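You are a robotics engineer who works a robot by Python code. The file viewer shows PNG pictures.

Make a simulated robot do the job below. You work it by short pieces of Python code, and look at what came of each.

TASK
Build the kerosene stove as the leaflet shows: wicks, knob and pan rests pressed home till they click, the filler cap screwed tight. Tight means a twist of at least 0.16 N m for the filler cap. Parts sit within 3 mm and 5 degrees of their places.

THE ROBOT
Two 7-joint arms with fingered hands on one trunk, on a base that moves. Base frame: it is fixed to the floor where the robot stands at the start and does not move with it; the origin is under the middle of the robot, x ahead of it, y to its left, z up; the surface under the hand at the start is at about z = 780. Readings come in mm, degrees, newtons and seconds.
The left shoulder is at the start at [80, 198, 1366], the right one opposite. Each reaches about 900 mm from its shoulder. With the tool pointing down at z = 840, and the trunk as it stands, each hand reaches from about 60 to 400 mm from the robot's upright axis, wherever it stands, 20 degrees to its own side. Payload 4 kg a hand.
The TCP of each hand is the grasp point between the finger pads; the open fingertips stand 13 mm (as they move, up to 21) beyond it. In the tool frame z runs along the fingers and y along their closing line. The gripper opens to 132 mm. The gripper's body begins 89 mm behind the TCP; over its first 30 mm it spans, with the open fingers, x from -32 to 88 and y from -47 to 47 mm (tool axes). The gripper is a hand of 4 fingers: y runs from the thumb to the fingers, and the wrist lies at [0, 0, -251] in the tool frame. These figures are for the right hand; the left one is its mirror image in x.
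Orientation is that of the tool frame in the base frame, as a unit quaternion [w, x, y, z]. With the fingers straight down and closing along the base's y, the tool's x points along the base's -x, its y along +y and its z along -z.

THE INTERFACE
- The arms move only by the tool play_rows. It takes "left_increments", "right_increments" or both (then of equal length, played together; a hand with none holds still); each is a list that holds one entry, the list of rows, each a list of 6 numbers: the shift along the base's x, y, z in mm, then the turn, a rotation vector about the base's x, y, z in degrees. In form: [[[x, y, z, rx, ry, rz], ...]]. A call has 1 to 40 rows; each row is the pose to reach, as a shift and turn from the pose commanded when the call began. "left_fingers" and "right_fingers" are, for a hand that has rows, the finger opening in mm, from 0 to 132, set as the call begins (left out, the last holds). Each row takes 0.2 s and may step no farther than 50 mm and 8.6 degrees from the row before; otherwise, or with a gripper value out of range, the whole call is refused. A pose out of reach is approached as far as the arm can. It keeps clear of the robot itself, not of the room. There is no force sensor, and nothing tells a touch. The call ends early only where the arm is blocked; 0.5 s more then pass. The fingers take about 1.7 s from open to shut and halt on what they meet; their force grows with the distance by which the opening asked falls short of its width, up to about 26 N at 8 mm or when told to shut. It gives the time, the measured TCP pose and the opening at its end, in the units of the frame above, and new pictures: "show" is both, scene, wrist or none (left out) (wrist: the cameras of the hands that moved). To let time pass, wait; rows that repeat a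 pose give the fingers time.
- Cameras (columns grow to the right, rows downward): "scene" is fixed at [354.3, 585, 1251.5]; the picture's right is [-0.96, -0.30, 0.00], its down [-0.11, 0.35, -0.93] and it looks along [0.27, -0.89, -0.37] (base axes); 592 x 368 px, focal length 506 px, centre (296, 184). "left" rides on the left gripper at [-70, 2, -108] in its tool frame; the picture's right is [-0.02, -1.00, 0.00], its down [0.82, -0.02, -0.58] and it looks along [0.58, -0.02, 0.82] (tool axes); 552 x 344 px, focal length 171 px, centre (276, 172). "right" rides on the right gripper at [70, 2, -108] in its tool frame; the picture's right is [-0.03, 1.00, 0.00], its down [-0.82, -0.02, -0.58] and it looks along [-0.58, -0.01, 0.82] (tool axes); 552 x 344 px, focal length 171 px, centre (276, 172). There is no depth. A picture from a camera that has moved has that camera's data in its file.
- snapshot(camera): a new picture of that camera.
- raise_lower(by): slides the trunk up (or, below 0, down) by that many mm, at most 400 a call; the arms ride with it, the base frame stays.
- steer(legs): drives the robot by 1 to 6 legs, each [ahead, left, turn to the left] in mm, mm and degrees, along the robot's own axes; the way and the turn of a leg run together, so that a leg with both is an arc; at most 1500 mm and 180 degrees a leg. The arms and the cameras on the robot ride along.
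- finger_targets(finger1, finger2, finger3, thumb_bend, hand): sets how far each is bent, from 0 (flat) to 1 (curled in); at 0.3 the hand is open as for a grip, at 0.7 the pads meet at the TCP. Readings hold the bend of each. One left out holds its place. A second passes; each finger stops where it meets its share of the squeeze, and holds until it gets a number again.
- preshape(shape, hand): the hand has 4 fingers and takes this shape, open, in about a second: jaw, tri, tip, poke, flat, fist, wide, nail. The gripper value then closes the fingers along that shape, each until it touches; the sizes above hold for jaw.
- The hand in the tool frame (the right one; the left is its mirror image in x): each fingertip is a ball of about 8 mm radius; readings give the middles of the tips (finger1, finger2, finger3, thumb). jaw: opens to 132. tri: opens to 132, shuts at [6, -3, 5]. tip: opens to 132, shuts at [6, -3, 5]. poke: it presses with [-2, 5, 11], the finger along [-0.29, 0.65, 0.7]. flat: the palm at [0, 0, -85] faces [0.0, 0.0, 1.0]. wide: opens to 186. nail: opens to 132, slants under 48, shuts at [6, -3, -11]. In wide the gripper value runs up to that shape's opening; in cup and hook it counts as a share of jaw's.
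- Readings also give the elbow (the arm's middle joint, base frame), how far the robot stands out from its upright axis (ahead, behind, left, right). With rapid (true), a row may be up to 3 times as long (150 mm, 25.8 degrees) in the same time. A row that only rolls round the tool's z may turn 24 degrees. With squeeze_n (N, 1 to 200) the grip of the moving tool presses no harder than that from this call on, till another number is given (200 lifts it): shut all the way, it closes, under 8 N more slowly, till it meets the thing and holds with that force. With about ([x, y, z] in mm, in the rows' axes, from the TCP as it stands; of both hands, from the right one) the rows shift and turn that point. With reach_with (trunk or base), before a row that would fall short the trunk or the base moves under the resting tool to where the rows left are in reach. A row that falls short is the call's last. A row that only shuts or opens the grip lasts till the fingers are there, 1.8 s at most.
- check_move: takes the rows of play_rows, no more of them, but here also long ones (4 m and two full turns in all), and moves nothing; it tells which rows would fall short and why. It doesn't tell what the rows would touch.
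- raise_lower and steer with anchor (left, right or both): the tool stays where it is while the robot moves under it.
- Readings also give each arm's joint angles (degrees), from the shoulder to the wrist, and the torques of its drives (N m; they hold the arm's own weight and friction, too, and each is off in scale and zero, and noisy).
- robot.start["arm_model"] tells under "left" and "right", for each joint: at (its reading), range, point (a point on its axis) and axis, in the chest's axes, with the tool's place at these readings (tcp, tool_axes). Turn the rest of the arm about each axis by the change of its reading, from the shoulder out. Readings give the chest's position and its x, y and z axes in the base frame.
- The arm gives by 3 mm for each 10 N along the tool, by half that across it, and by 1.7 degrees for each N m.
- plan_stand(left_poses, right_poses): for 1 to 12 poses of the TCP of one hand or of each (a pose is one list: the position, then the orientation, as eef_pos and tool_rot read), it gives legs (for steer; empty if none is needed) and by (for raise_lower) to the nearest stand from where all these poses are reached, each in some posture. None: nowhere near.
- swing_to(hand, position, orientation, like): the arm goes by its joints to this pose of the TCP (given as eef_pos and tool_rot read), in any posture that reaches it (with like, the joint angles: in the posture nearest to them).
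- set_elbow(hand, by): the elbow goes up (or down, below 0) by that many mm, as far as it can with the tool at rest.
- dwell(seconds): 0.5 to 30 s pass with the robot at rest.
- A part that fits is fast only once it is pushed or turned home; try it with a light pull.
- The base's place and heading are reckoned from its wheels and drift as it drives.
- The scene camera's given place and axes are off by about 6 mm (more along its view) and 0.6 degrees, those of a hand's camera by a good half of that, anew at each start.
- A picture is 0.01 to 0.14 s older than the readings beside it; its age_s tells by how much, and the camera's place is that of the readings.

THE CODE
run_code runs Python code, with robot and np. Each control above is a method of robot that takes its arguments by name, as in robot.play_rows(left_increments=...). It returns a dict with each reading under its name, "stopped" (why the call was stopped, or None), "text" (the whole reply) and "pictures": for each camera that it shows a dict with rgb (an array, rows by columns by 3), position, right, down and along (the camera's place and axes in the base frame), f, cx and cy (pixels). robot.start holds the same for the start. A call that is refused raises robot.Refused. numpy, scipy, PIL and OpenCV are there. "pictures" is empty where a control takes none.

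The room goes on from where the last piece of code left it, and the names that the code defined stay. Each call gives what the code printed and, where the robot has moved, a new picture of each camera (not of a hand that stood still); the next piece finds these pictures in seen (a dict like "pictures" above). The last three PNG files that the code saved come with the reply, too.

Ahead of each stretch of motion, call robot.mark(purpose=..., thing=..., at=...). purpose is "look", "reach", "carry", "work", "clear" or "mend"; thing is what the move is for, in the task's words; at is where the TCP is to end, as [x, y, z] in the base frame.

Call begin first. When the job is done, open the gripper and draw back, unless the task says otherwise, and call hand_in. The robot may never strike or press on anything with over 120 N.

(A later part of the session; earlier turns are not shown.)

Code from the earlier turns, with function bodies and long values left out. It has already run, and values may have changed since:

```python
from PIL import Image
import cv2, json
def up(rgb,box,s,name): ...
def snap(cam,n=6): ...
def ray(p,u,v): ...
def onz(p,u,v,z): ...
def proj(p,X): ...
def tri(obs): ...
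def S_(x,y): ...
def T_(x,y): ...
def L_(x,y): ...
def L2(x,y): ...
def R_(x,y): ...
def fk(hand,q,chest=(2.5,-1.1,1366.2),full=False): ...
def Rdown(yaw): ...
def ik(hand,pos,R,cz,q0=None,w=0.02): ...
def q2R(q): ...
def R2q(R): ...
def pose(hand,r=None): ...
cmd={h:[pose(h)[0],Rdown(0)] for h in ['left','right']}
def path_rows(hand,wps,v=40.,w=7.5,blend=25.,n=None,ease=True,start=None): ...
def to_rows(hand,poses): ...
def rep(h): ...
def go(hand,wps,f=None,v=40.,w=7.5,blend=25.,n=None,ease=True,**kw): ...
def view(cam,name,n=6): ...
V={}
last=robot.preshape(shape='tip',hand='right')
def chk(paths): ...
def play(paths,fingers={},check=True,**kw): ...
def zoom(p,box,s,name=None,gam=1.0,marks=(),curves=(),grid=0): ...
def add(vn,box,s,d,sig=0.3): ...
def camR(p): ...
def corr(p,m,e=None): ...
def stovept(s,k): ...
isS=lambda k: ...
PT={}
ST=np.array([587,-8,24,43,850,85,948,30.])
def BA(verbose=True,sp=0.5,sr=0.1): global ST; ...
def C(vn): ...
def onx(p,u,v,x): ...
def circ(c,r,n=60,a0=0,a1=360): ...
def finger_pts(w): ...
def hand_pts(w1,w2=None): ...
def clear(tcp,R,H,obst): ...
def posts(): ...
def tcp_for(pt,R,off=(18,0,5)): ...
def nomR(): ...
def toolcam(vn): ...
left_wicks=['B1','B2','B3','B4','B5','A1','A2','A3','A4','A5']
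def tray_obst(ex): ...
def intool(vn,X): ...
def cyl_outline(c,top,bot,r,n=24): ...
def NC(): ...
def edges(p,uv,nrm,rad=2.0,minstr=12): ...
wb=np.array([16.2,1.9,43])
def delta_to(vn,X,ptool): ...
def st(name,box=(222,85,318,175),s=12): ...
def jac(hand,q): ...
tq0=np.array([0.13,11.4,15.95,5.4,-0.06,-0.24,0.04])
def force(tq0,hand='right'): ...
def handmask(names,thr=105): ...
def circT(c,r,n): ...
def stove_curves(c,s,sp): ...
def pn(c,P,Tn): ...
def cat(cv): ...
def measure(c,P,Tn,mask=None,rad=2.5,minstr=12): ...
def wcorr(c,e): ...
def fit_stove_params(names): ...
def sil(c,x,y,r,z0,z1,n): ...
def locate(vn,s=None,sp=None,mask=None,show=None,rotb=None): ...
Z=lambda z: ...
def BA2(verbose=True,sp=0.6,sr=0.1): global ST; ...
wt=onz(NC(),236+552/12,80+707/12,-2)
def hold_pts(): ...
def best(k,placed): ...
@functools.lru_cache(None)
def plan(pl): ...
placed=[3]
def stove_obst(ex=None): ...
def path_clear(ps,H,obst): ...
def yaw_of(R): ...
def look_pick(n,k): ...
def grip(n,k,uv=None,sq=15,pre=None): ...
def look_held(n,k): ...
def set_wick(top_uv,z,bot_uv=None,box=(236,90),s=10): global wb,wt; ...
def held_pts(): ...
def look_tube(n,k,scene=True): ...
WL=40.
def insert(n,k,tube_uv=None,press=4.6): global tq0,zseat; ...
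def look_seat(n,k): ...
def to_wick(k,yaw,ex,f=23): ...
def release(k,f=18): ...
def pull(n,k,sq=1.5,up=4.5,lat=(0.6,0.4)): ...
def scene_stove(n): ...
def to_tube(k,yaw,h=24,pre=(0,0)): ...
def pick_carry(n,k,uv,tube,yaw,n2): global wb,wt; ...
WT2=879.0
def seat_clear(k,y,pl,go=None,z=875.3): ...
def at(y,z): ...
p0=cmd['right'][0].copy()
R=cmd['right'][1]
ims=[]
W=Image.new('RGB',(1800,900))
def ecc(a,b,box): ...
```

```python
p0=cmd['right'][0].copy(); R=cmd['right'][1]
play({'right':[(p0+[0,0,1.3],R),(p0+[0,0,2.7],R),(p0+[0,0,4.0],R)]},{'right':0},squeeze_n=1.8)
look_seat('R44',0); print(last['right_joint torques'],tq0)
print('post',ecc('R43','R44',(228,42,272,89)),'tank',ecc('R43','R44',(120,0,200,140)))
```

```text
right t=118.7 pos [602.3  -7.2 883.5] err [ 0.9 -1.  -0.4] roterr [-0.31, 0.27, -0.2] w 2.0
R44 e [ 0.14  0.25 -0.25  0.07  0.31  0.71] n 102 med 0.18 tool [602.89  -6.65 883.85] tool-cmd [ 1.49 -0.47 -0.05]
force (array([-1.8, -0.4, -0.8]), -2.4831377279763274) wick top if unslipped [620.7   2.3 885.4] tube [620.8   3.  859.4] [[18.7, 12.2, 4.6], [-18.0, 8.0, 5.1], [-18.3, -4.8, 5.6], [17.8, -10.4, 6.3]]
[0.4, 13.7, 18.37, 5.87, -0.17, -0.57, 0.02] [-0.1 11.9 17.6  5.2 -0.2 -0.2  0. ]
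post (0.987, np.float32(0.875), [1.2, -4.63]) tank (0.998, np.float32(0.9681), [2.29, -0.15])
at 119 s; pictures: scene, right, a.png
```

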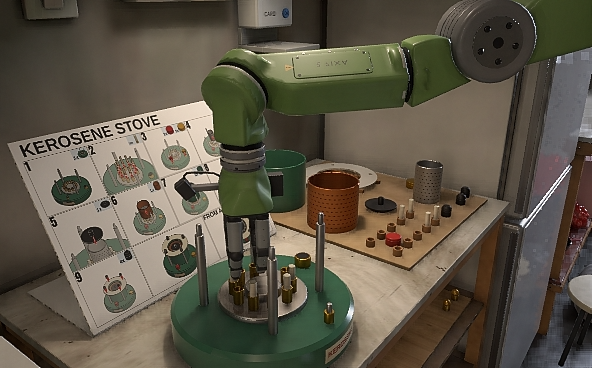

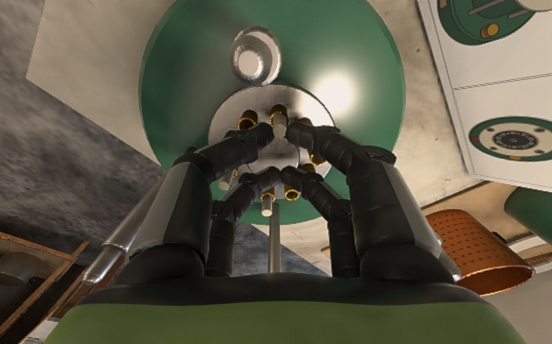

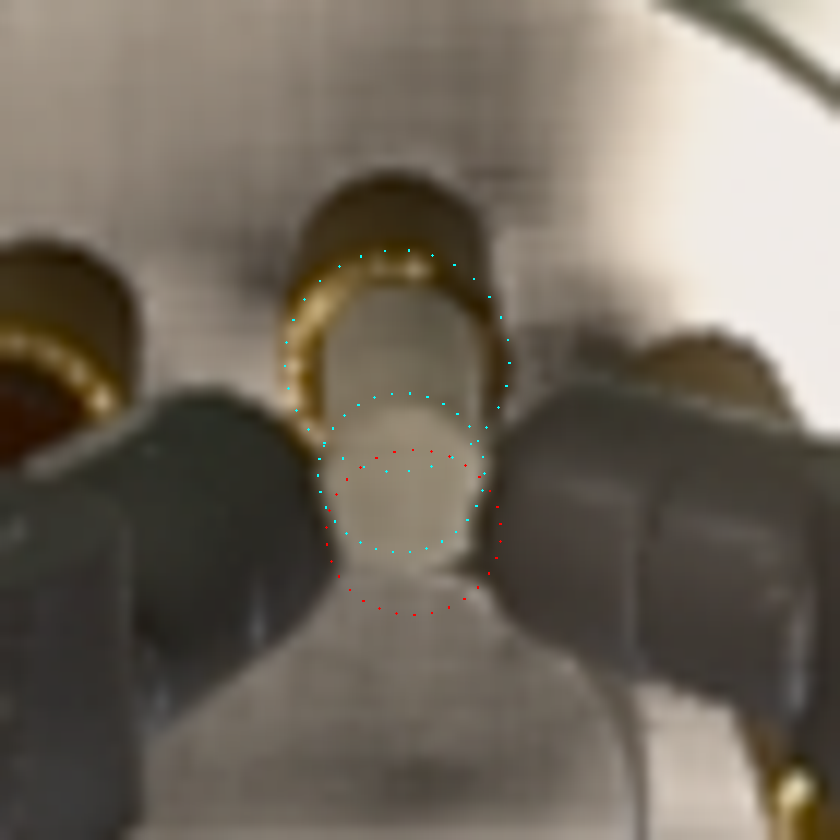

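```python
placed.append(0); off=np.array([1.0,0.0,0.4])
t2=stovept(ST,'t2'); R=Rdown(190); g=np.r_[(t2-R@np.array([-18,1.,0]))[:2],876.5]-off
p0=cmd['right'][0].copy(); R0=cmd['right'][1]
ps=[(p0+[0,0,2],R0),(p0+[0,0,9],R0)]
ps+=path_rows('right',[(p0+[0,0,19],R0),(g+[0,0,26],R),(g,R)],v=14,w=6,blend=6,start=ps[-1])
print(len(ps),path_clear(ps,hand_pts(20),posts()),path_clear(ps[2:],hand_pts(20),[(*stovept(ST,'t%d'%j)[:2],WT2,5) for j in placed]),clear(g+off,R,hand_pts(20),[(*stovept(ST,'t%d'%j)[:2],WT2,5) for j in placed if j!=2]))
assert path_clear(ps,hand_pts(20),posts())>4
robot.mark(purpose='mend',thing='wick',at=(g+off).tolist())
play({'right':ps},{'right':20},squeeze_n=15)
view('right','R45'); p,Rt,c=locate('R45'); print(Rt.T@(np.r_[t2[:2],879]-p)); tq0=np.array(last['right_joint torques'])
def far(n,k):
    c=V[n]['loc'][2]; t=stovept(ST,'t%d'%k); zoom(V[n],(236,135,326,215),11,'a.png',gam=0.7,curves=[proj(c,circ([t[0],t[1],879],4.8,30)),proj(c,circ(t,7.3,30))])
far('R45',2)
```

```text
10 11.4 -3.2 -3.0116157344031507
right t=121.2 pos [597.9  35.5 880.2] err [1.9 1.2 4.1] roterr [-0.31, -0.37, 0.44] w 20.5
R45 e [-0.31 -0.21 -1.12 -0.1  -0.14 -0.  ] n 122 med 0.11 tool [598.04  35.45 879.92] tool-cmd [2.05 1.15 3.82]
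[-19.3   1.8   0.9]
at 121 s; pictures: scene, right, a.png
```

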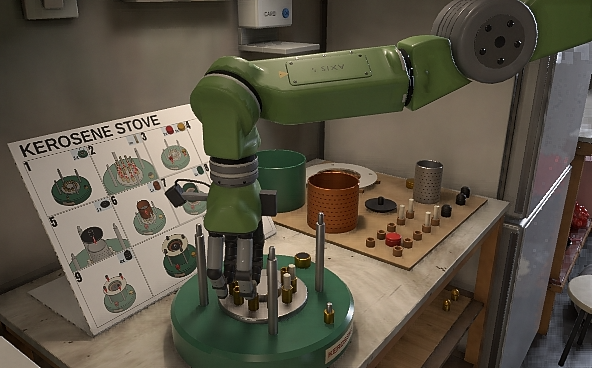

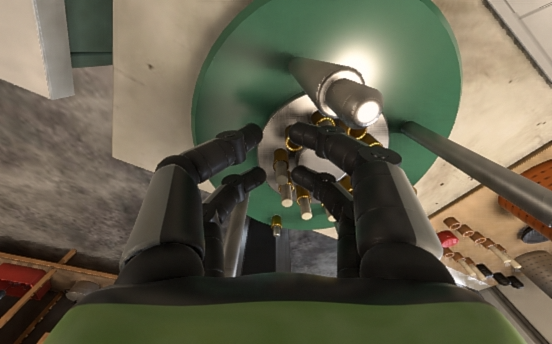

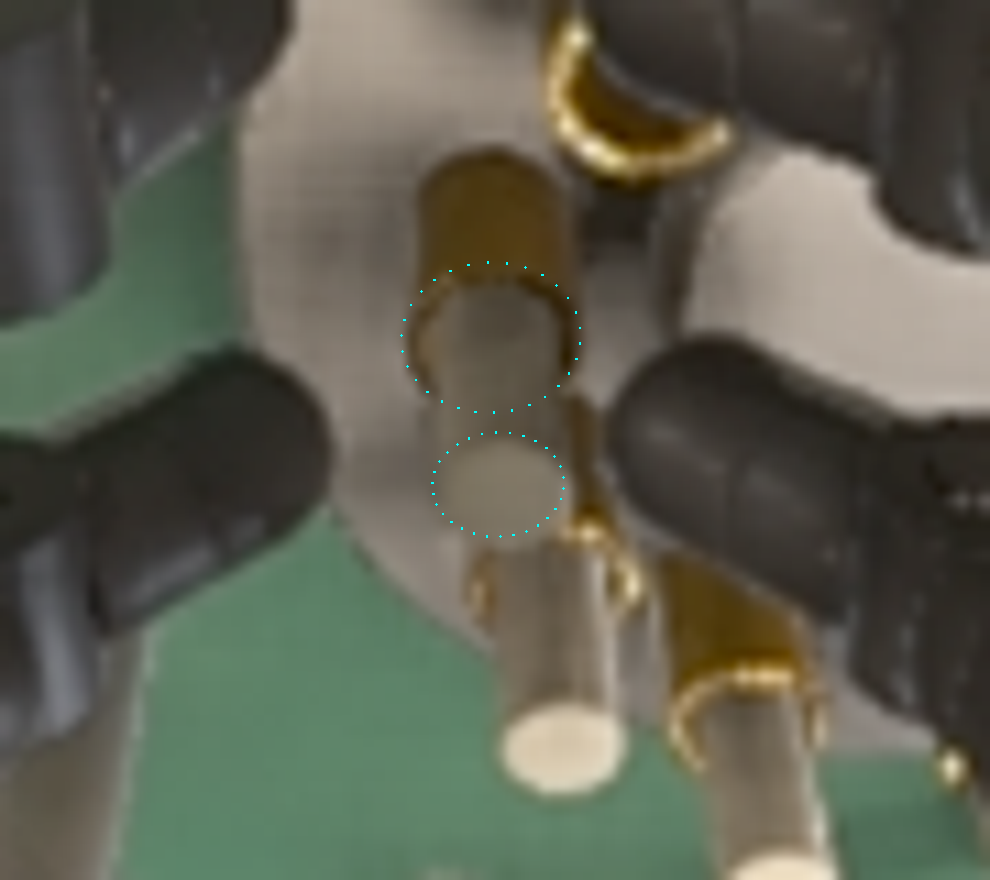

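```python
p0=cmd['right'][0].copy(); R=cmd['right'][1]; d=R@np.array([-0.3,1.5,0])
play({'right':[(p0+d+[0,0,z],R) for z in (2,2,2,2,2,2)]},{'right':0},squeeze_n=2.0)
print(last['right_fingertips'],last['right_joint torques'],tq0)
view('right','R46'); p,Rt,c=locate('R46'); print(Rt.T@(np.r_[t2[:2],879]-p)); far('R46',2)
```

```text
right t=122.7 pos [596.5  32.1 876.7] err [ 0.6 -0.7 -1.4] roterr [-0.35, 0.08, -0.24] w 1.1
[[17.7, 5.5, 5.1], [-18.4, 11.0, 6.2], [-18.1, -12.4, 6.3], [17.4, -8.0, 5.2]] [-0.75, 12.54, 16.39, 4.59, 0.11, -0.15, 0.02] [ 1.2  9.7 13.5  3.9 -0.4 -0.1  0.1]
R46 e [-0.74 -0.59 -0.35  0.03 -0.18 -0.01] n 118 med 0.11 tool [597.19  32.36 878.25] tool-cmd [ 1.24 -0.41  0.15]
[-17.9  -0.9  -0.7]
at 123 s; pictures: scene, right, a.png
```

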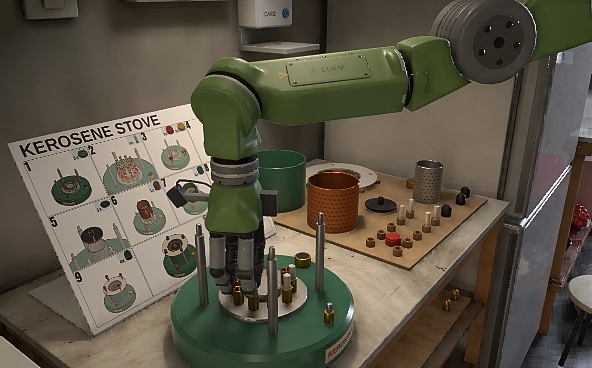

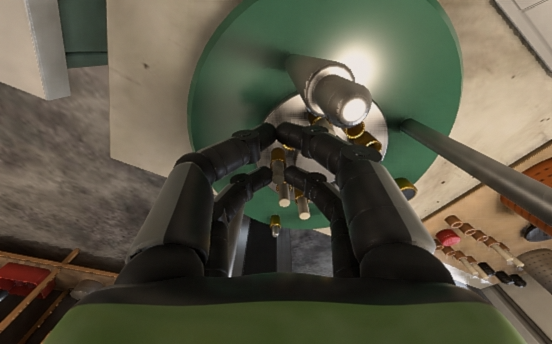

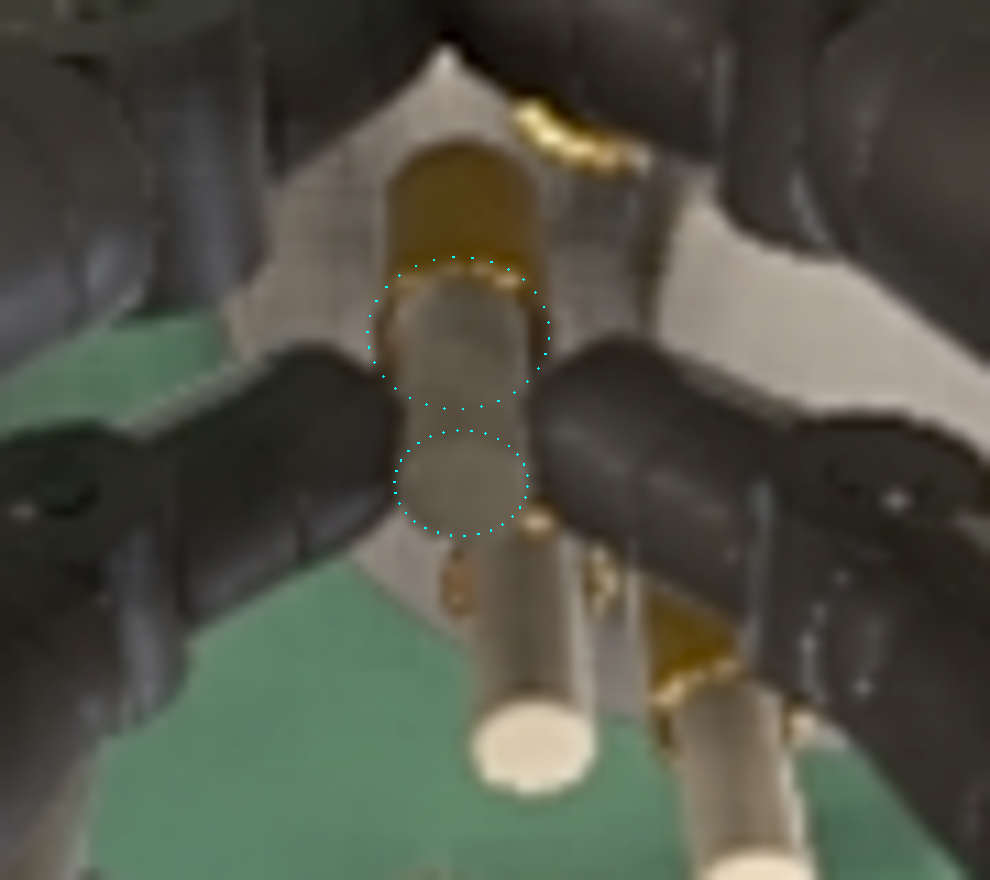

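```python
tq0=np.array(last['right_joint torques'])
p0=cmd['right'][0].copy()
play({'right':[(p0+[0,0,z],R) for z in (1.5,3.5,5.5,7)]})
print(last['right_fingertips'],force(tq0))
view('right','R47'); p,Rt,c=locate('R47'); print(Rt.T@(np.r_[t2[:2],879]-p)); far('R47',2)
```

```text
right t=123.8 pos [597.  33. 883.] err [ 1.1  0.2 -2.1] roterr [-0.11, -0.01, -0.13] w 1.0
[[19.2, 5.0, 5.4], [-18.4, 11.0, 6.2], [-18.2, -11.1, 5.8], [17.4, -8.0, 5.2]] (array([ 0.9,  0.1, -5. ]), -4.406573359721855)
R47 e [ 0.04  0.34 -1.05 -0.01 -0.1   0.05] n 122 med 0.1 tool [596.59  32.91 884.5 ] tool-cmd [ 0.64  0.14 -0.6 ]
[-17.4  -0.3   5.5]
at 124 s; pictures: scene, right, a.png
```

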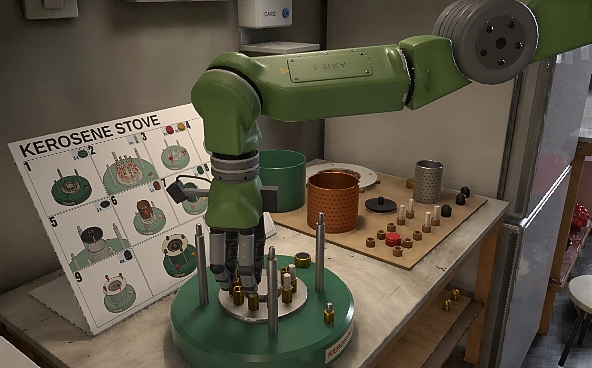

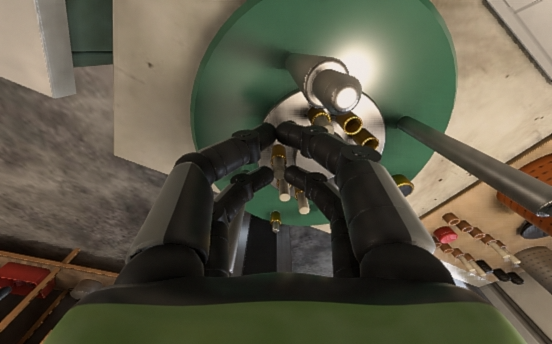

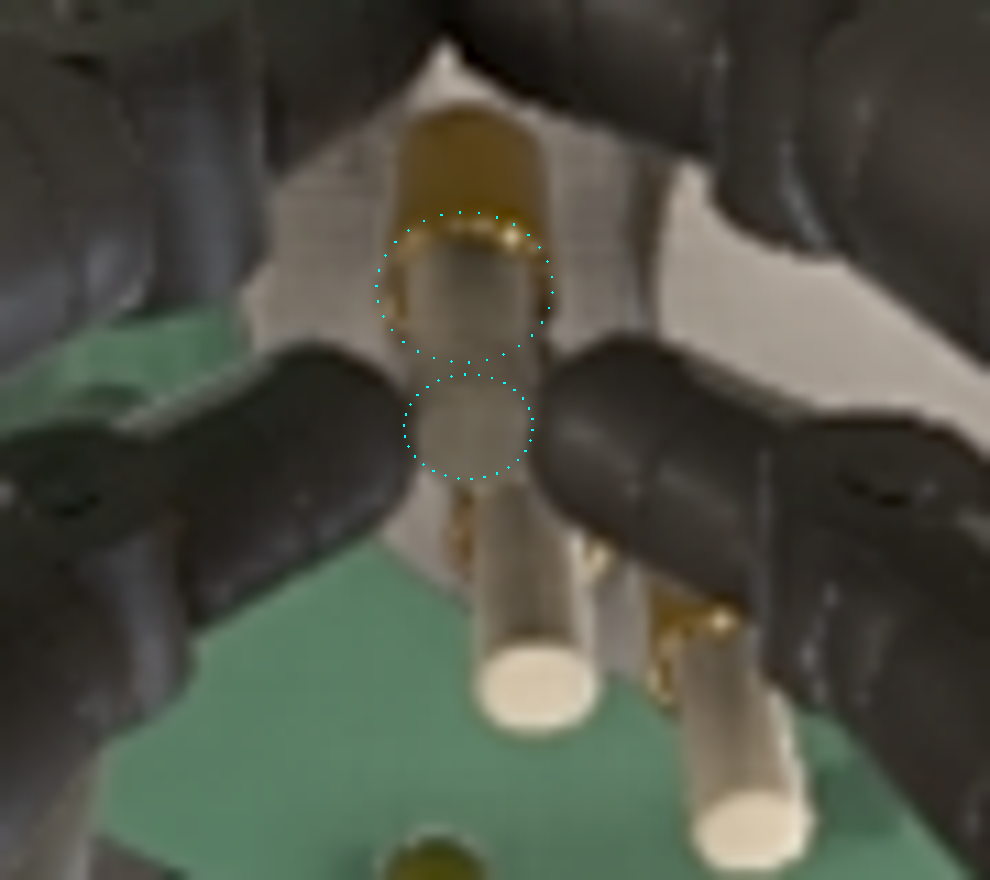

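```python
GO=(17.5,0.5,0.3)
print([ (y,round(clear(tcp_for(PT['B4'],Rdown(y),GO),Rdown(y),hand_pts(23),tray_obst('B4')))) for y in range(130,200,10)])
robot.mark(purpose='clear',thing='wick',at=(cmd['right'][0]+[0,0,10]).tolist())
play({'right':[(cmd['right'][0]+[0,0,z],cmd['right'][1]) for z in (0.5,4,10)]},{'right':14},squeeze_n=15)
to_wick('B4',170,2); look_pick('R48','B4'); scene_stove('S48')
```

```text
[(130, 10), (140, 6), (150, 4), (160, 4), (170, 5), (180, 8), (190, 5)]
right t=125.2 pos [597.1  32.6 895.7] err [ 1.1 -0.2  0.6] roterr [-0.11, -0.01, -0.24] w 14.9
rows 20 clear 10.9 4.1
right t=130.3 pos [ 350.7 -390.2  828.5] err [ 0.4 -0.2  0. ] roterr [0.01, 0.11, -0.1] w 24.0
wick in tool [18.5  1.   2.4]
at 130 s; pictures: scene, right, a.png, b.png
```

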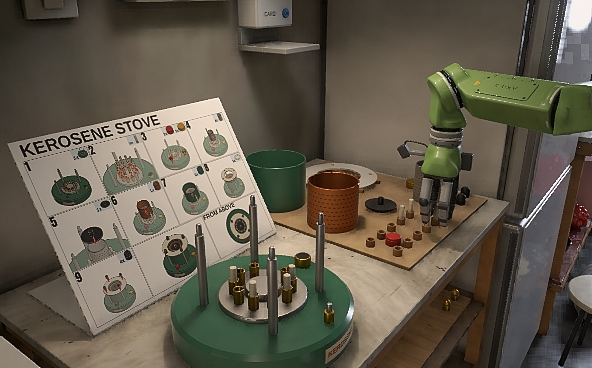

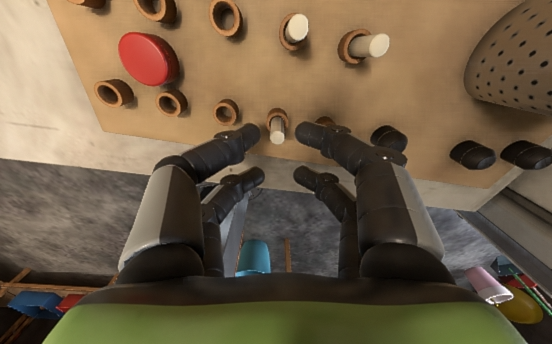

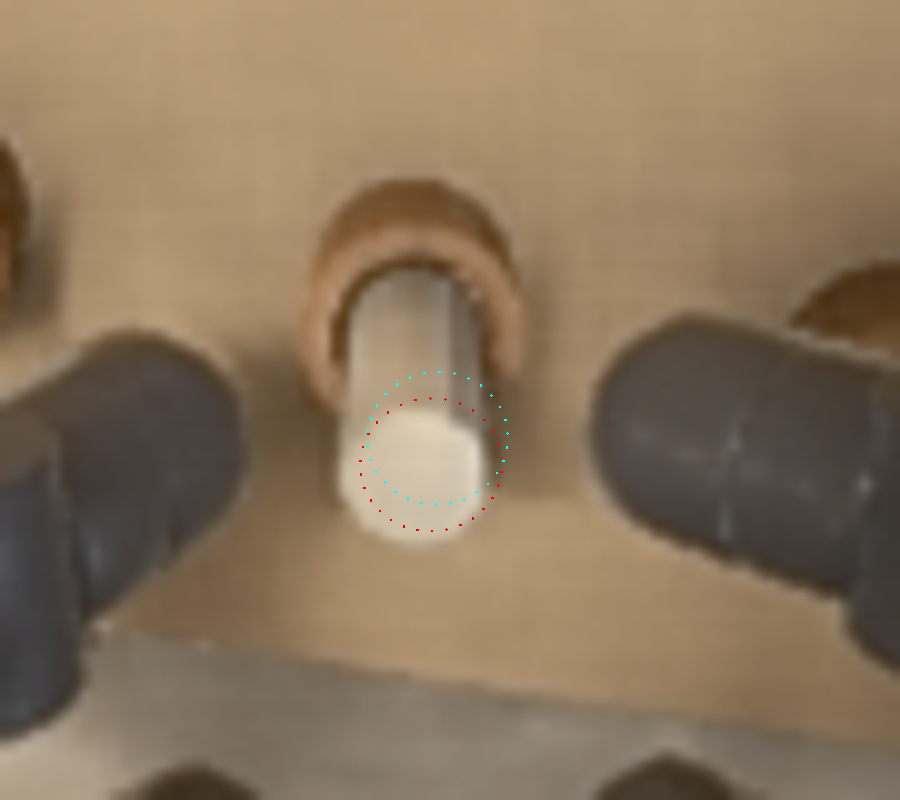

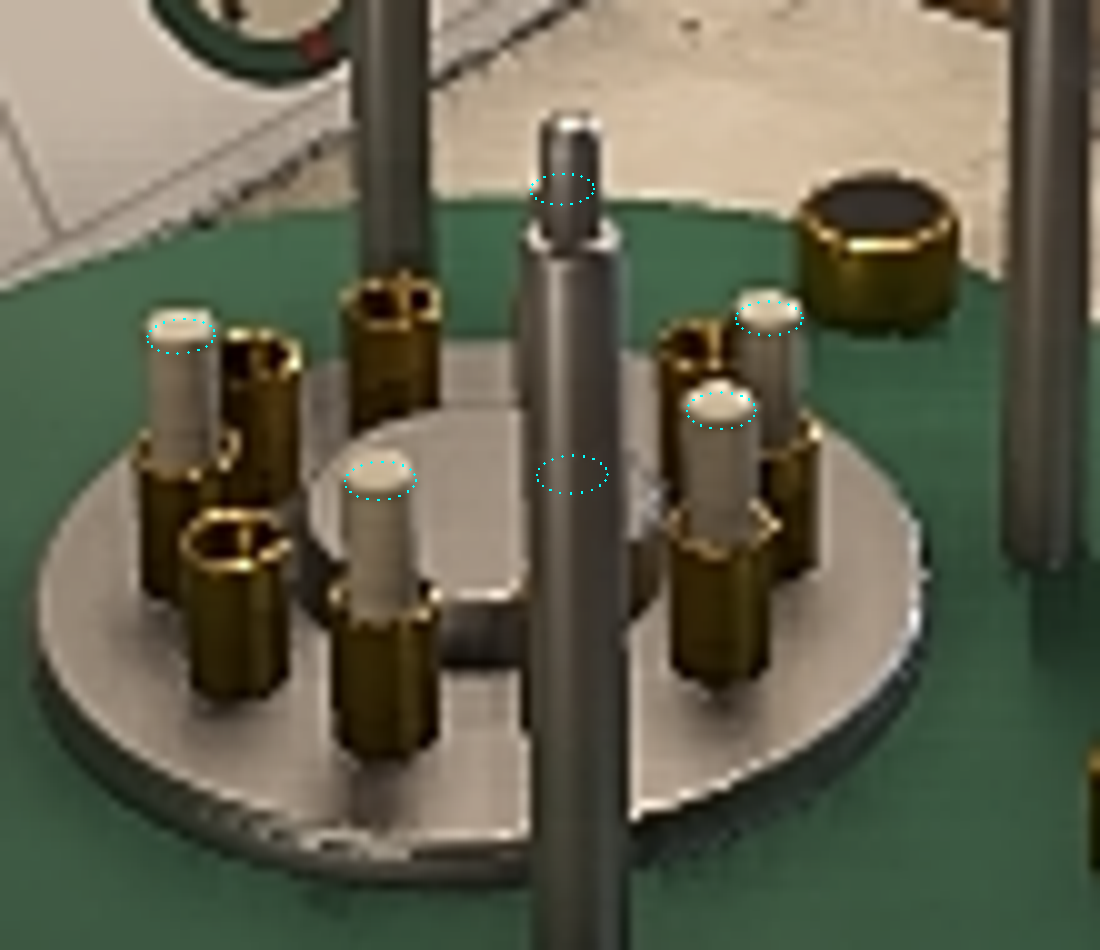

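```python
def pick_carry(n,k,uv,tube,yaw,n2):
    global wt,wb
    sc=seat_clear(tube,yaw,placed,z=877.3); print('seat clearance',sc); assert sc[0]>4 and sc[1]>1
    w=onz(NC(),236+uv[0]/10,90+uv[1]/10,GO[2]); d=w-np.array(GO); d[2]=0; print('wick',w)
    d*=0.75
    if np.linalg.norm(d)<0.5: d[:]=0
    R=cmd['right'][1]; p=cmd['right'][0]+R@d
    play({'right':[(p,R)]*5},{'right':0},squeeze_n=15)
    tp=np.array(last['right_fingertips']); print(tp)
    assert 17<tp[0,1]-tp[3,1]<25
    y=(tp[0,1]+tp[3,1])/2-0.25; yh=w[1]-d[1]
    look_held(n+'h',k); Image.open('a.png').save('c.png')
    wt=np.array([w[0]-d[0],y,GO[2]]); wb=wt+[0.4,0,WL]
    left_wicks.remove(k)
    to_tube(tube,yaw,pre=(0,np.clip(yh-y,-3,3))); look_tube(n2,tube)
OFF=np.array([0.7,0.,0.3])
pick_carry('R48','B4',(413,477),8,155,'R49')
```

```text
seat clearance (np.float64(12.8), np.float64(3.8))
wick [16.8 -0.8  0.3]
right t=131.8 pos [ 348.8 -389.3  828.1] err [-1.1 -0.4 -0.4] roterr [0.01, 0.11, -0.1] w 4.5
[[ 18.3  11.    5.1]
 [-18.4   4.8   4.2]
 [-17.4  -6.7   4.1]
 [ 17.6  -9.3   5.2]]
wick in tool (old place) [18.7  0.3 -1.6]
rows 19 clear 14.5 22.8
right t=136.9 pos [591.3 -35.6 921.6] err [ 0.1  1.1 -1.8] roterr [0.05, 0.22, 0.29] w 4.0
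R49 e [ 0.04 -0.23 -0.45 -0.08  0.    0.1 ] n 131 med 0.11 tool [591.5 -35.8 922.9] tool-cmd [ 0.25  0.95 -0.53]
tube in tool [18.9  1.1 63.4] wb [17.7  0.6 40.3] wt [17.3  0.6  0.3]
at 137 s; pictures: scene, right, c.png, a.png, b.png
```

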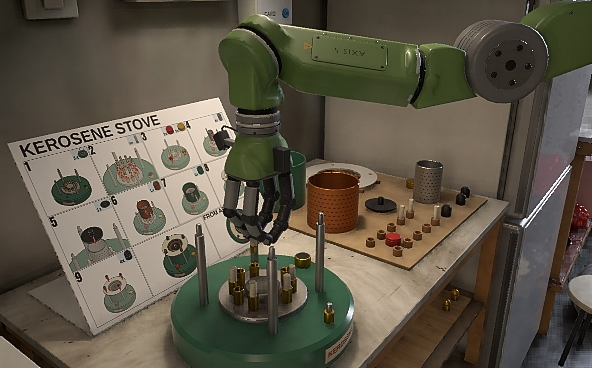

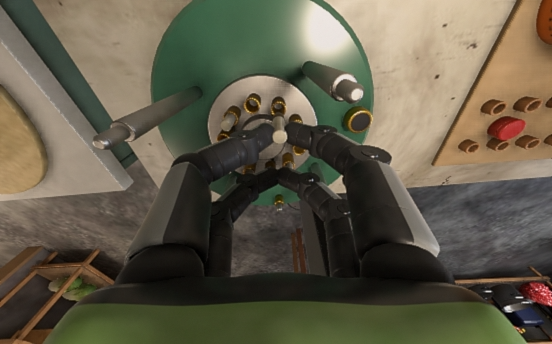

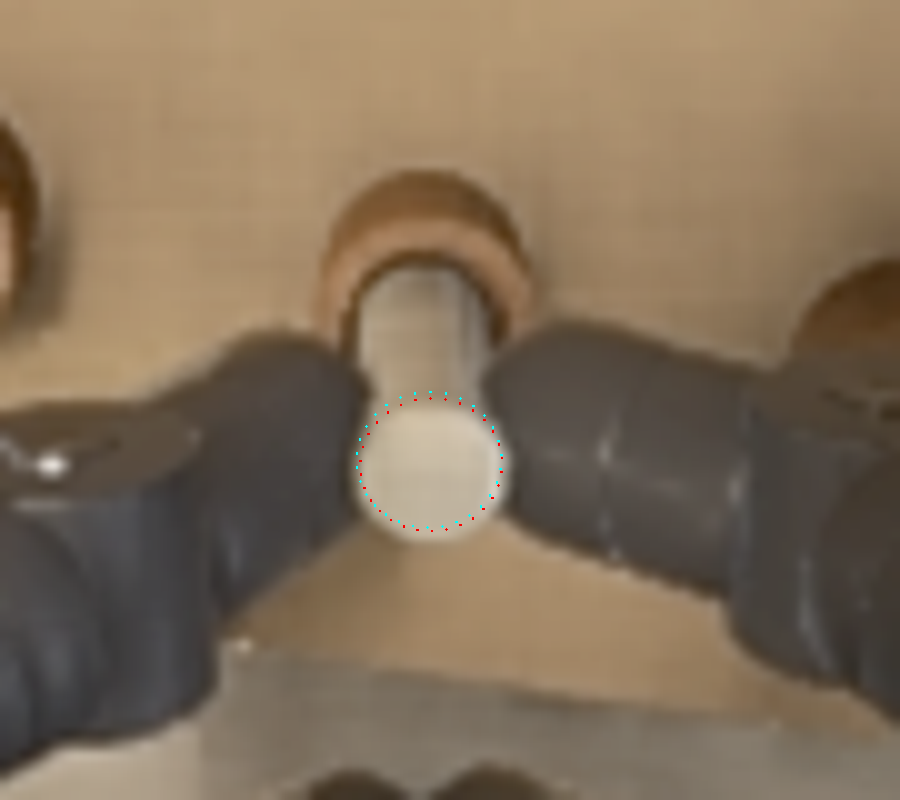

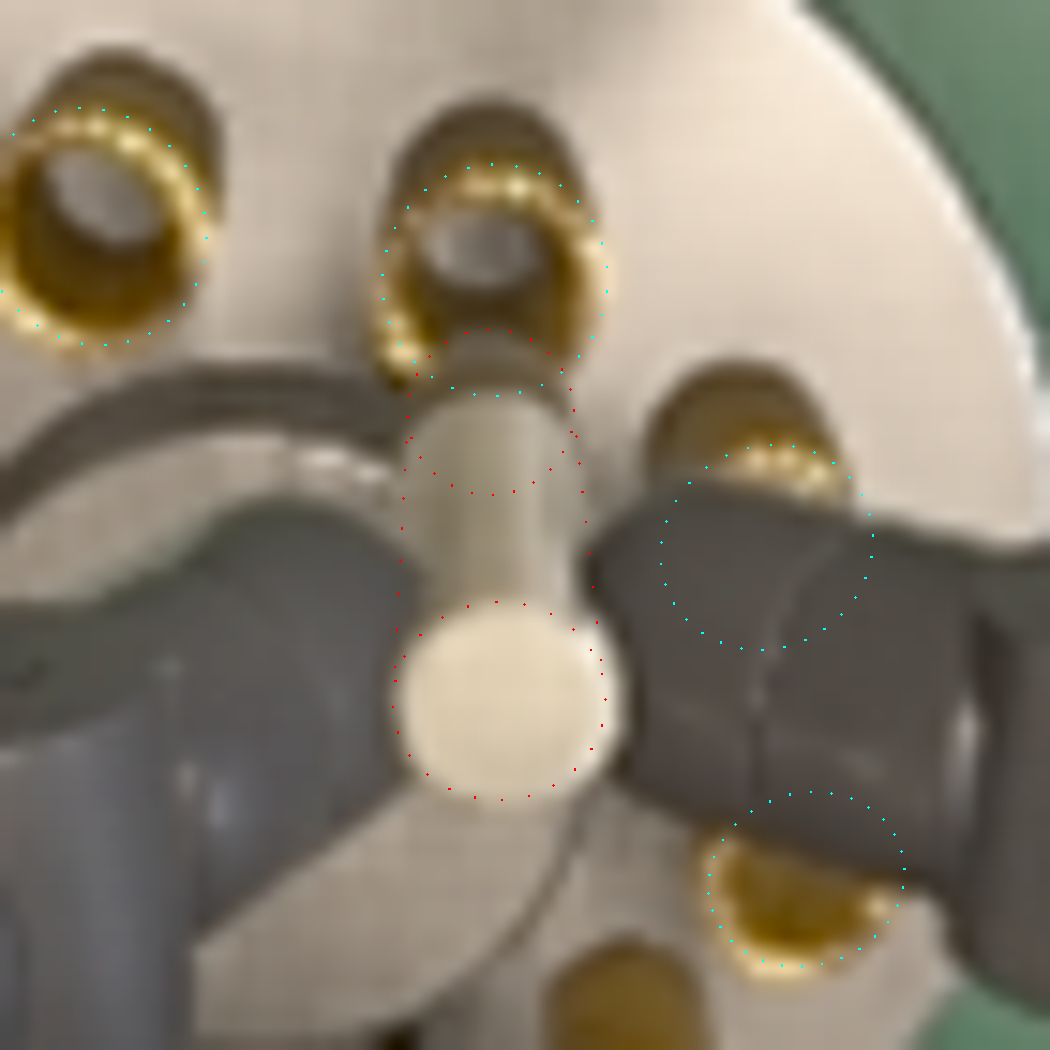

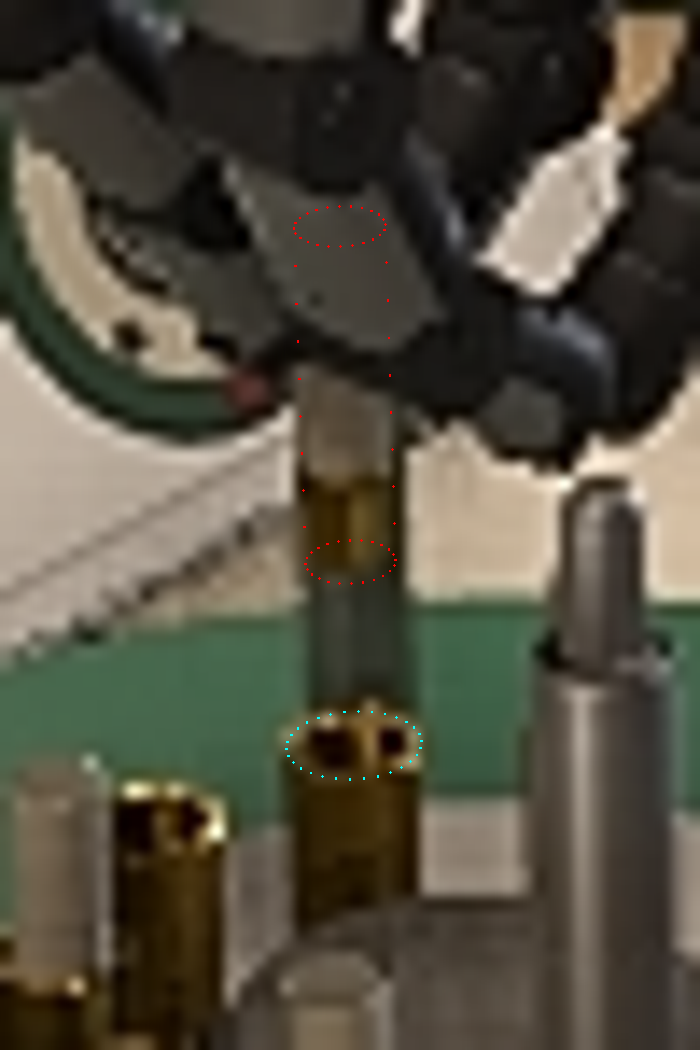

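```python
set_wick((510,702),0.3,(490,413),(246,90),15)
insert('R49',8,(493,284),press=6.8); look_seat('R50',8)
```

```text
wt [17.4  1.1  0.3] wb [17.8  0.6 40.3]
pick-model [0.  0.1 0. ]
shift [  0.6  -0.9 -23.1] [  0.9  -0.6 -44.5]
right t=139.4 pos [593.2 -35.7 877. ] err [1.  1.7 4.9] roterr [-0.16, -0.2, 0.18] w 3.9
R50 e [ 1.04  0.1   0.18 -0.02 -0.05 -0.04] n 121 med 0.1 tool [592.61 -36.36 877.15] tool-cmd [0.44 1.01 5.04]
force (array([-6.1, -0.7,  9.8]), 4.832533403090184) wick top if unslipped [607.9 -44.7 876.9] tube [607.7 -44.8 859.4] [[18.3, 11.0, 5.1], [-18.2, 3.2, 4.0], [-17.4, -6.7, 4.1], [17.8, -9.1, 3.7]]
at 139 s; pictures: scene, right, a.png
```

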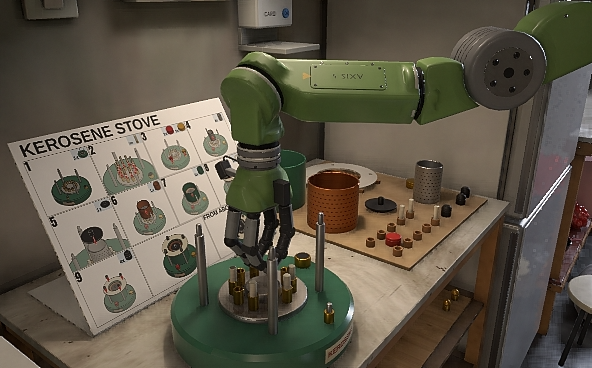

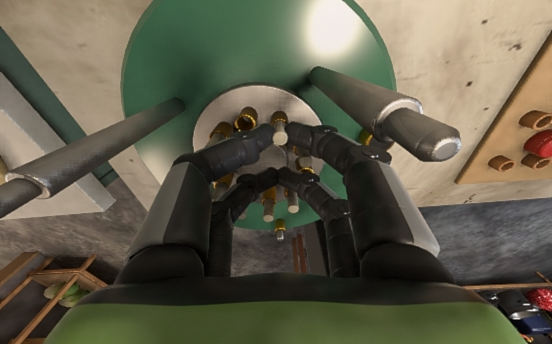

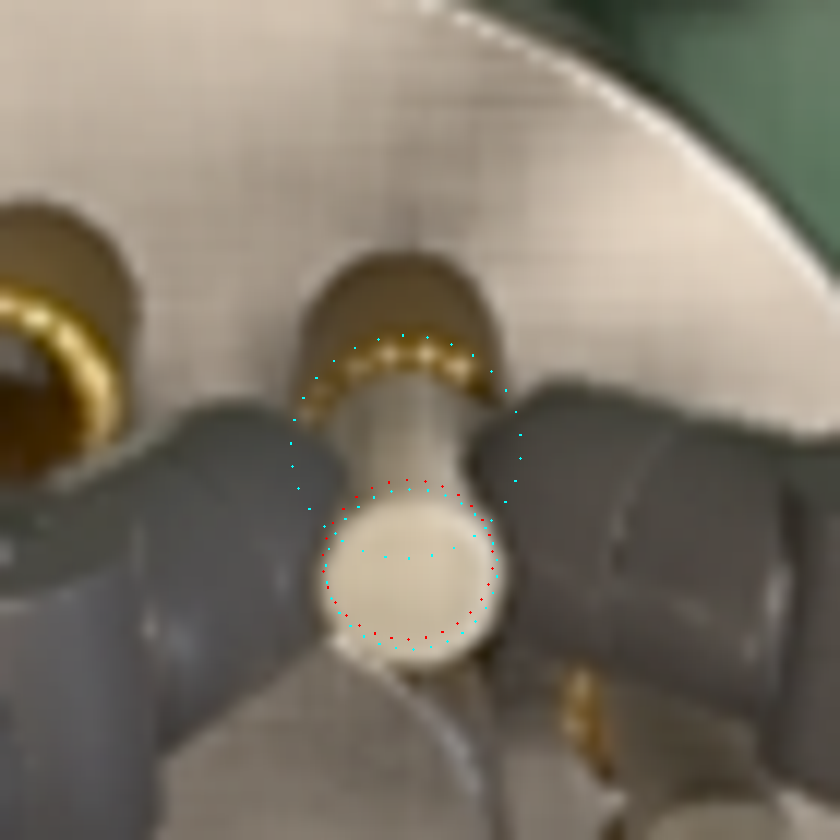

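```python
pull('R51',8,sq=1.7,up=5.5,lat=(0.0,0.2))
```

```text
right t=141.1 pos [593.5 -37.  882.9] err [ 1.3  0.2 -0.7] roterr [-0.06, 0.25, 0.29] w 2.9
R51 e [ 0.77  0.36 -0.26 -0.   -0.1  -0.01] n 118 med 0.11 tool [593.38 -36.91 883.1 ] tool-cmd [ 1.22  0.26 -0.52]
force (array([-0.4,  0.5, -2.5]), -2.879112244622161) wick top if unslipped [608.7 -45.2 882.7] tube [607.7 -44.8 859.4] [[17.5, 12.6, 5.2], [-18.0, 5.6, 5.2], [-18.0, -6.8, 5.0], [17.9, -10.0, 5.6]]
at 141 s; pictures: scene, right, a.png
```

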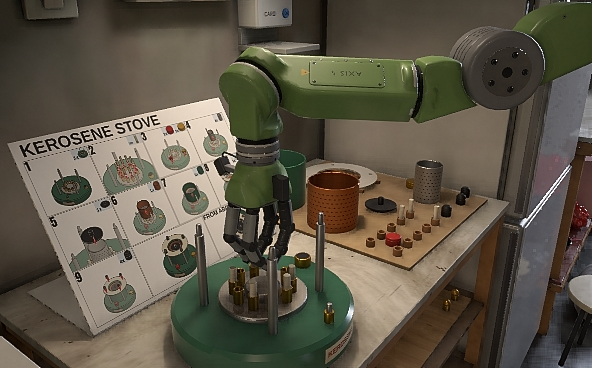

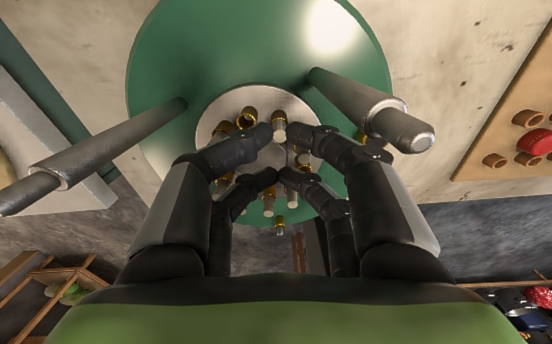

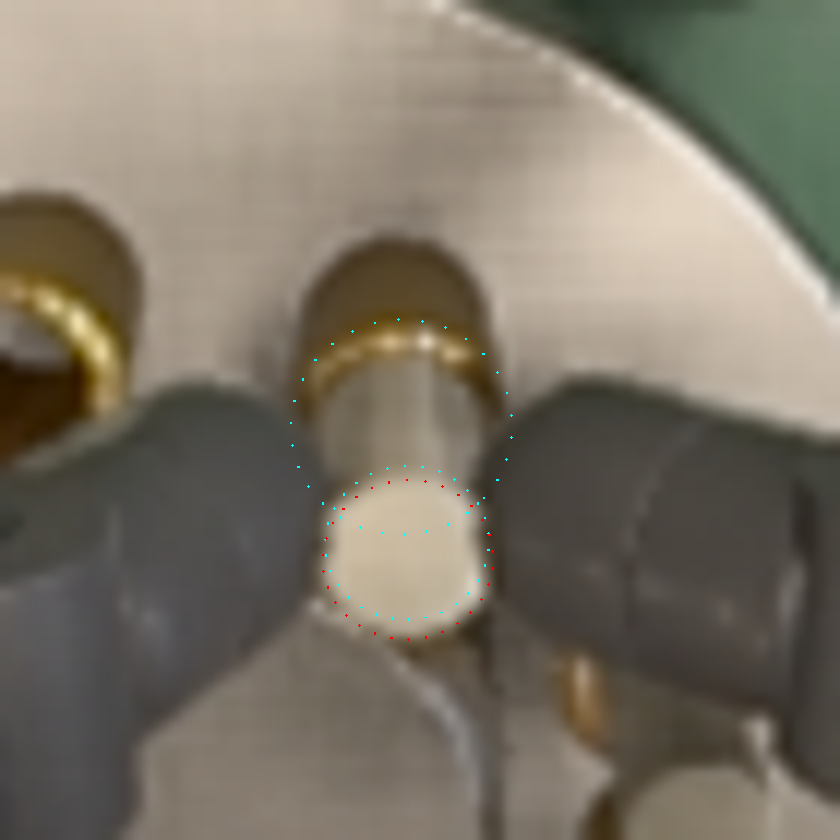

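```python
print([ (y,round(clear(tcp_for(PT['A4'],Rdown(y),GO),Rdown(y),hand_pts(23),tray_obst('A4')))) for y in range(110,170,10)])
release(8,16); print([(y,seat_clear(1,y,placed,z=877.3)) for y in range(120,138,2)])
to_wick('A4',130,8); look_pick('R52','A4')
```

```text
[(110, 18), (120, 14), (130, 10), (140, 7), (150, 5), (160, 4)]
right t=143.2 pos [591.2 -36.5 894.1] err [-1.   0.7  0.5] roterr [0.02, 0.11, 0.29] w 17.3
[(120, (np.float64(0.9), np.float64(3.5))), (122, (np.float64(2.4), np.float64(3.0))), (124, (np.float64(4.0), np.float64(2.5))), (126, (np.float64(5.5), np.float64(1.8))), (128, (np.float64(7.0), np.float64(1.1))), (130, (np.float64(8.5), np.float64(0.5))), (132, (np.float64(10.0), np.float64(-0.1))), (134, (np.float64(11.4), np.float64(-0.6))), (136, (np.float64(12.8), np.float64(-1.1)))]
rows 18 clear 11.2 9.4
right t=147.7 pos [ 411.7 -400.4  829.3] err [0.9 0.4 0.7] roterr [0.3, 0.11, 0.2] w 24.4
wick in tool [18.8  0.9 -0.8]
at 148 s; pictures: scene, right, a.png
```

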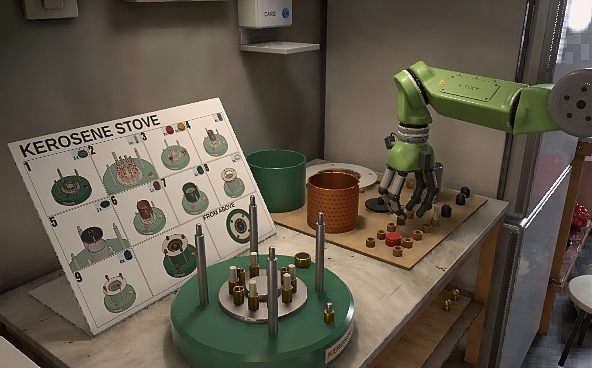

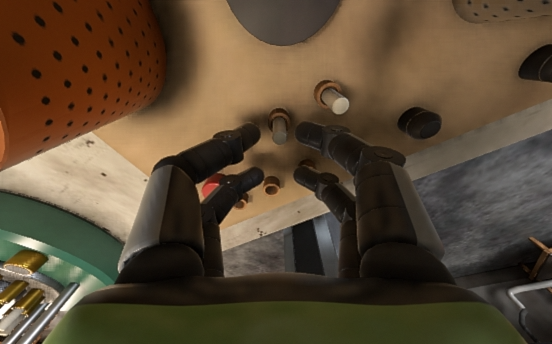

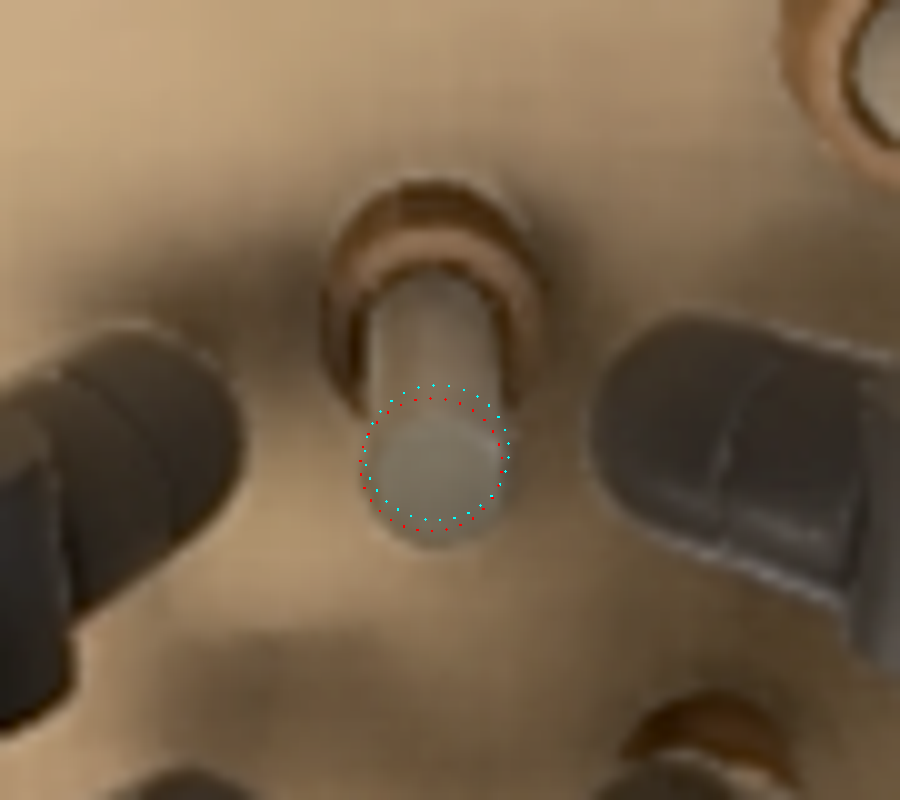

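```python
pick_carry('R52','A4',(438,480),1,126,'R53')
```

```text
seat clearance (np.float64(5.5), np.float64(1.8))
wick [16.5  0.9  0.3]
right t=149.6 pos [ 410.1 -399.2  828.7] err [0.  1.2 0.1] roterr [0.3, 0.11, 0.2] w 5.4
[[ 18.1   8.8   5.3]
 [-18.    3.8   4.3]
 [-17.9  -5.2   3.7]
 [ 19.2 -10.9   3.3]]
wick in tool (old place) [18.1  1.2 -0.7]
rows 21 clear 10.4 16.1
right t=154.3 pos [593.9  38.4 923.8] err [1.5 1.6 0.4] roterr [-0.26, 0.0, -0.0] w 5.5
R53 e [-0.23  2.27 -1.11 -0.4   0.17  0.19] n 131 med 0.21 tool [593.97  39.48 923.6 ] tool-cmd [1.55 2.66 0.17]
tube in tool [19.   0.3 64.3] wb [17.6 -1.3 40.3] wt [17.2 -1.3  0.3]
at 154 s; pictures: scene, right, c.png, a.png, b.png
```

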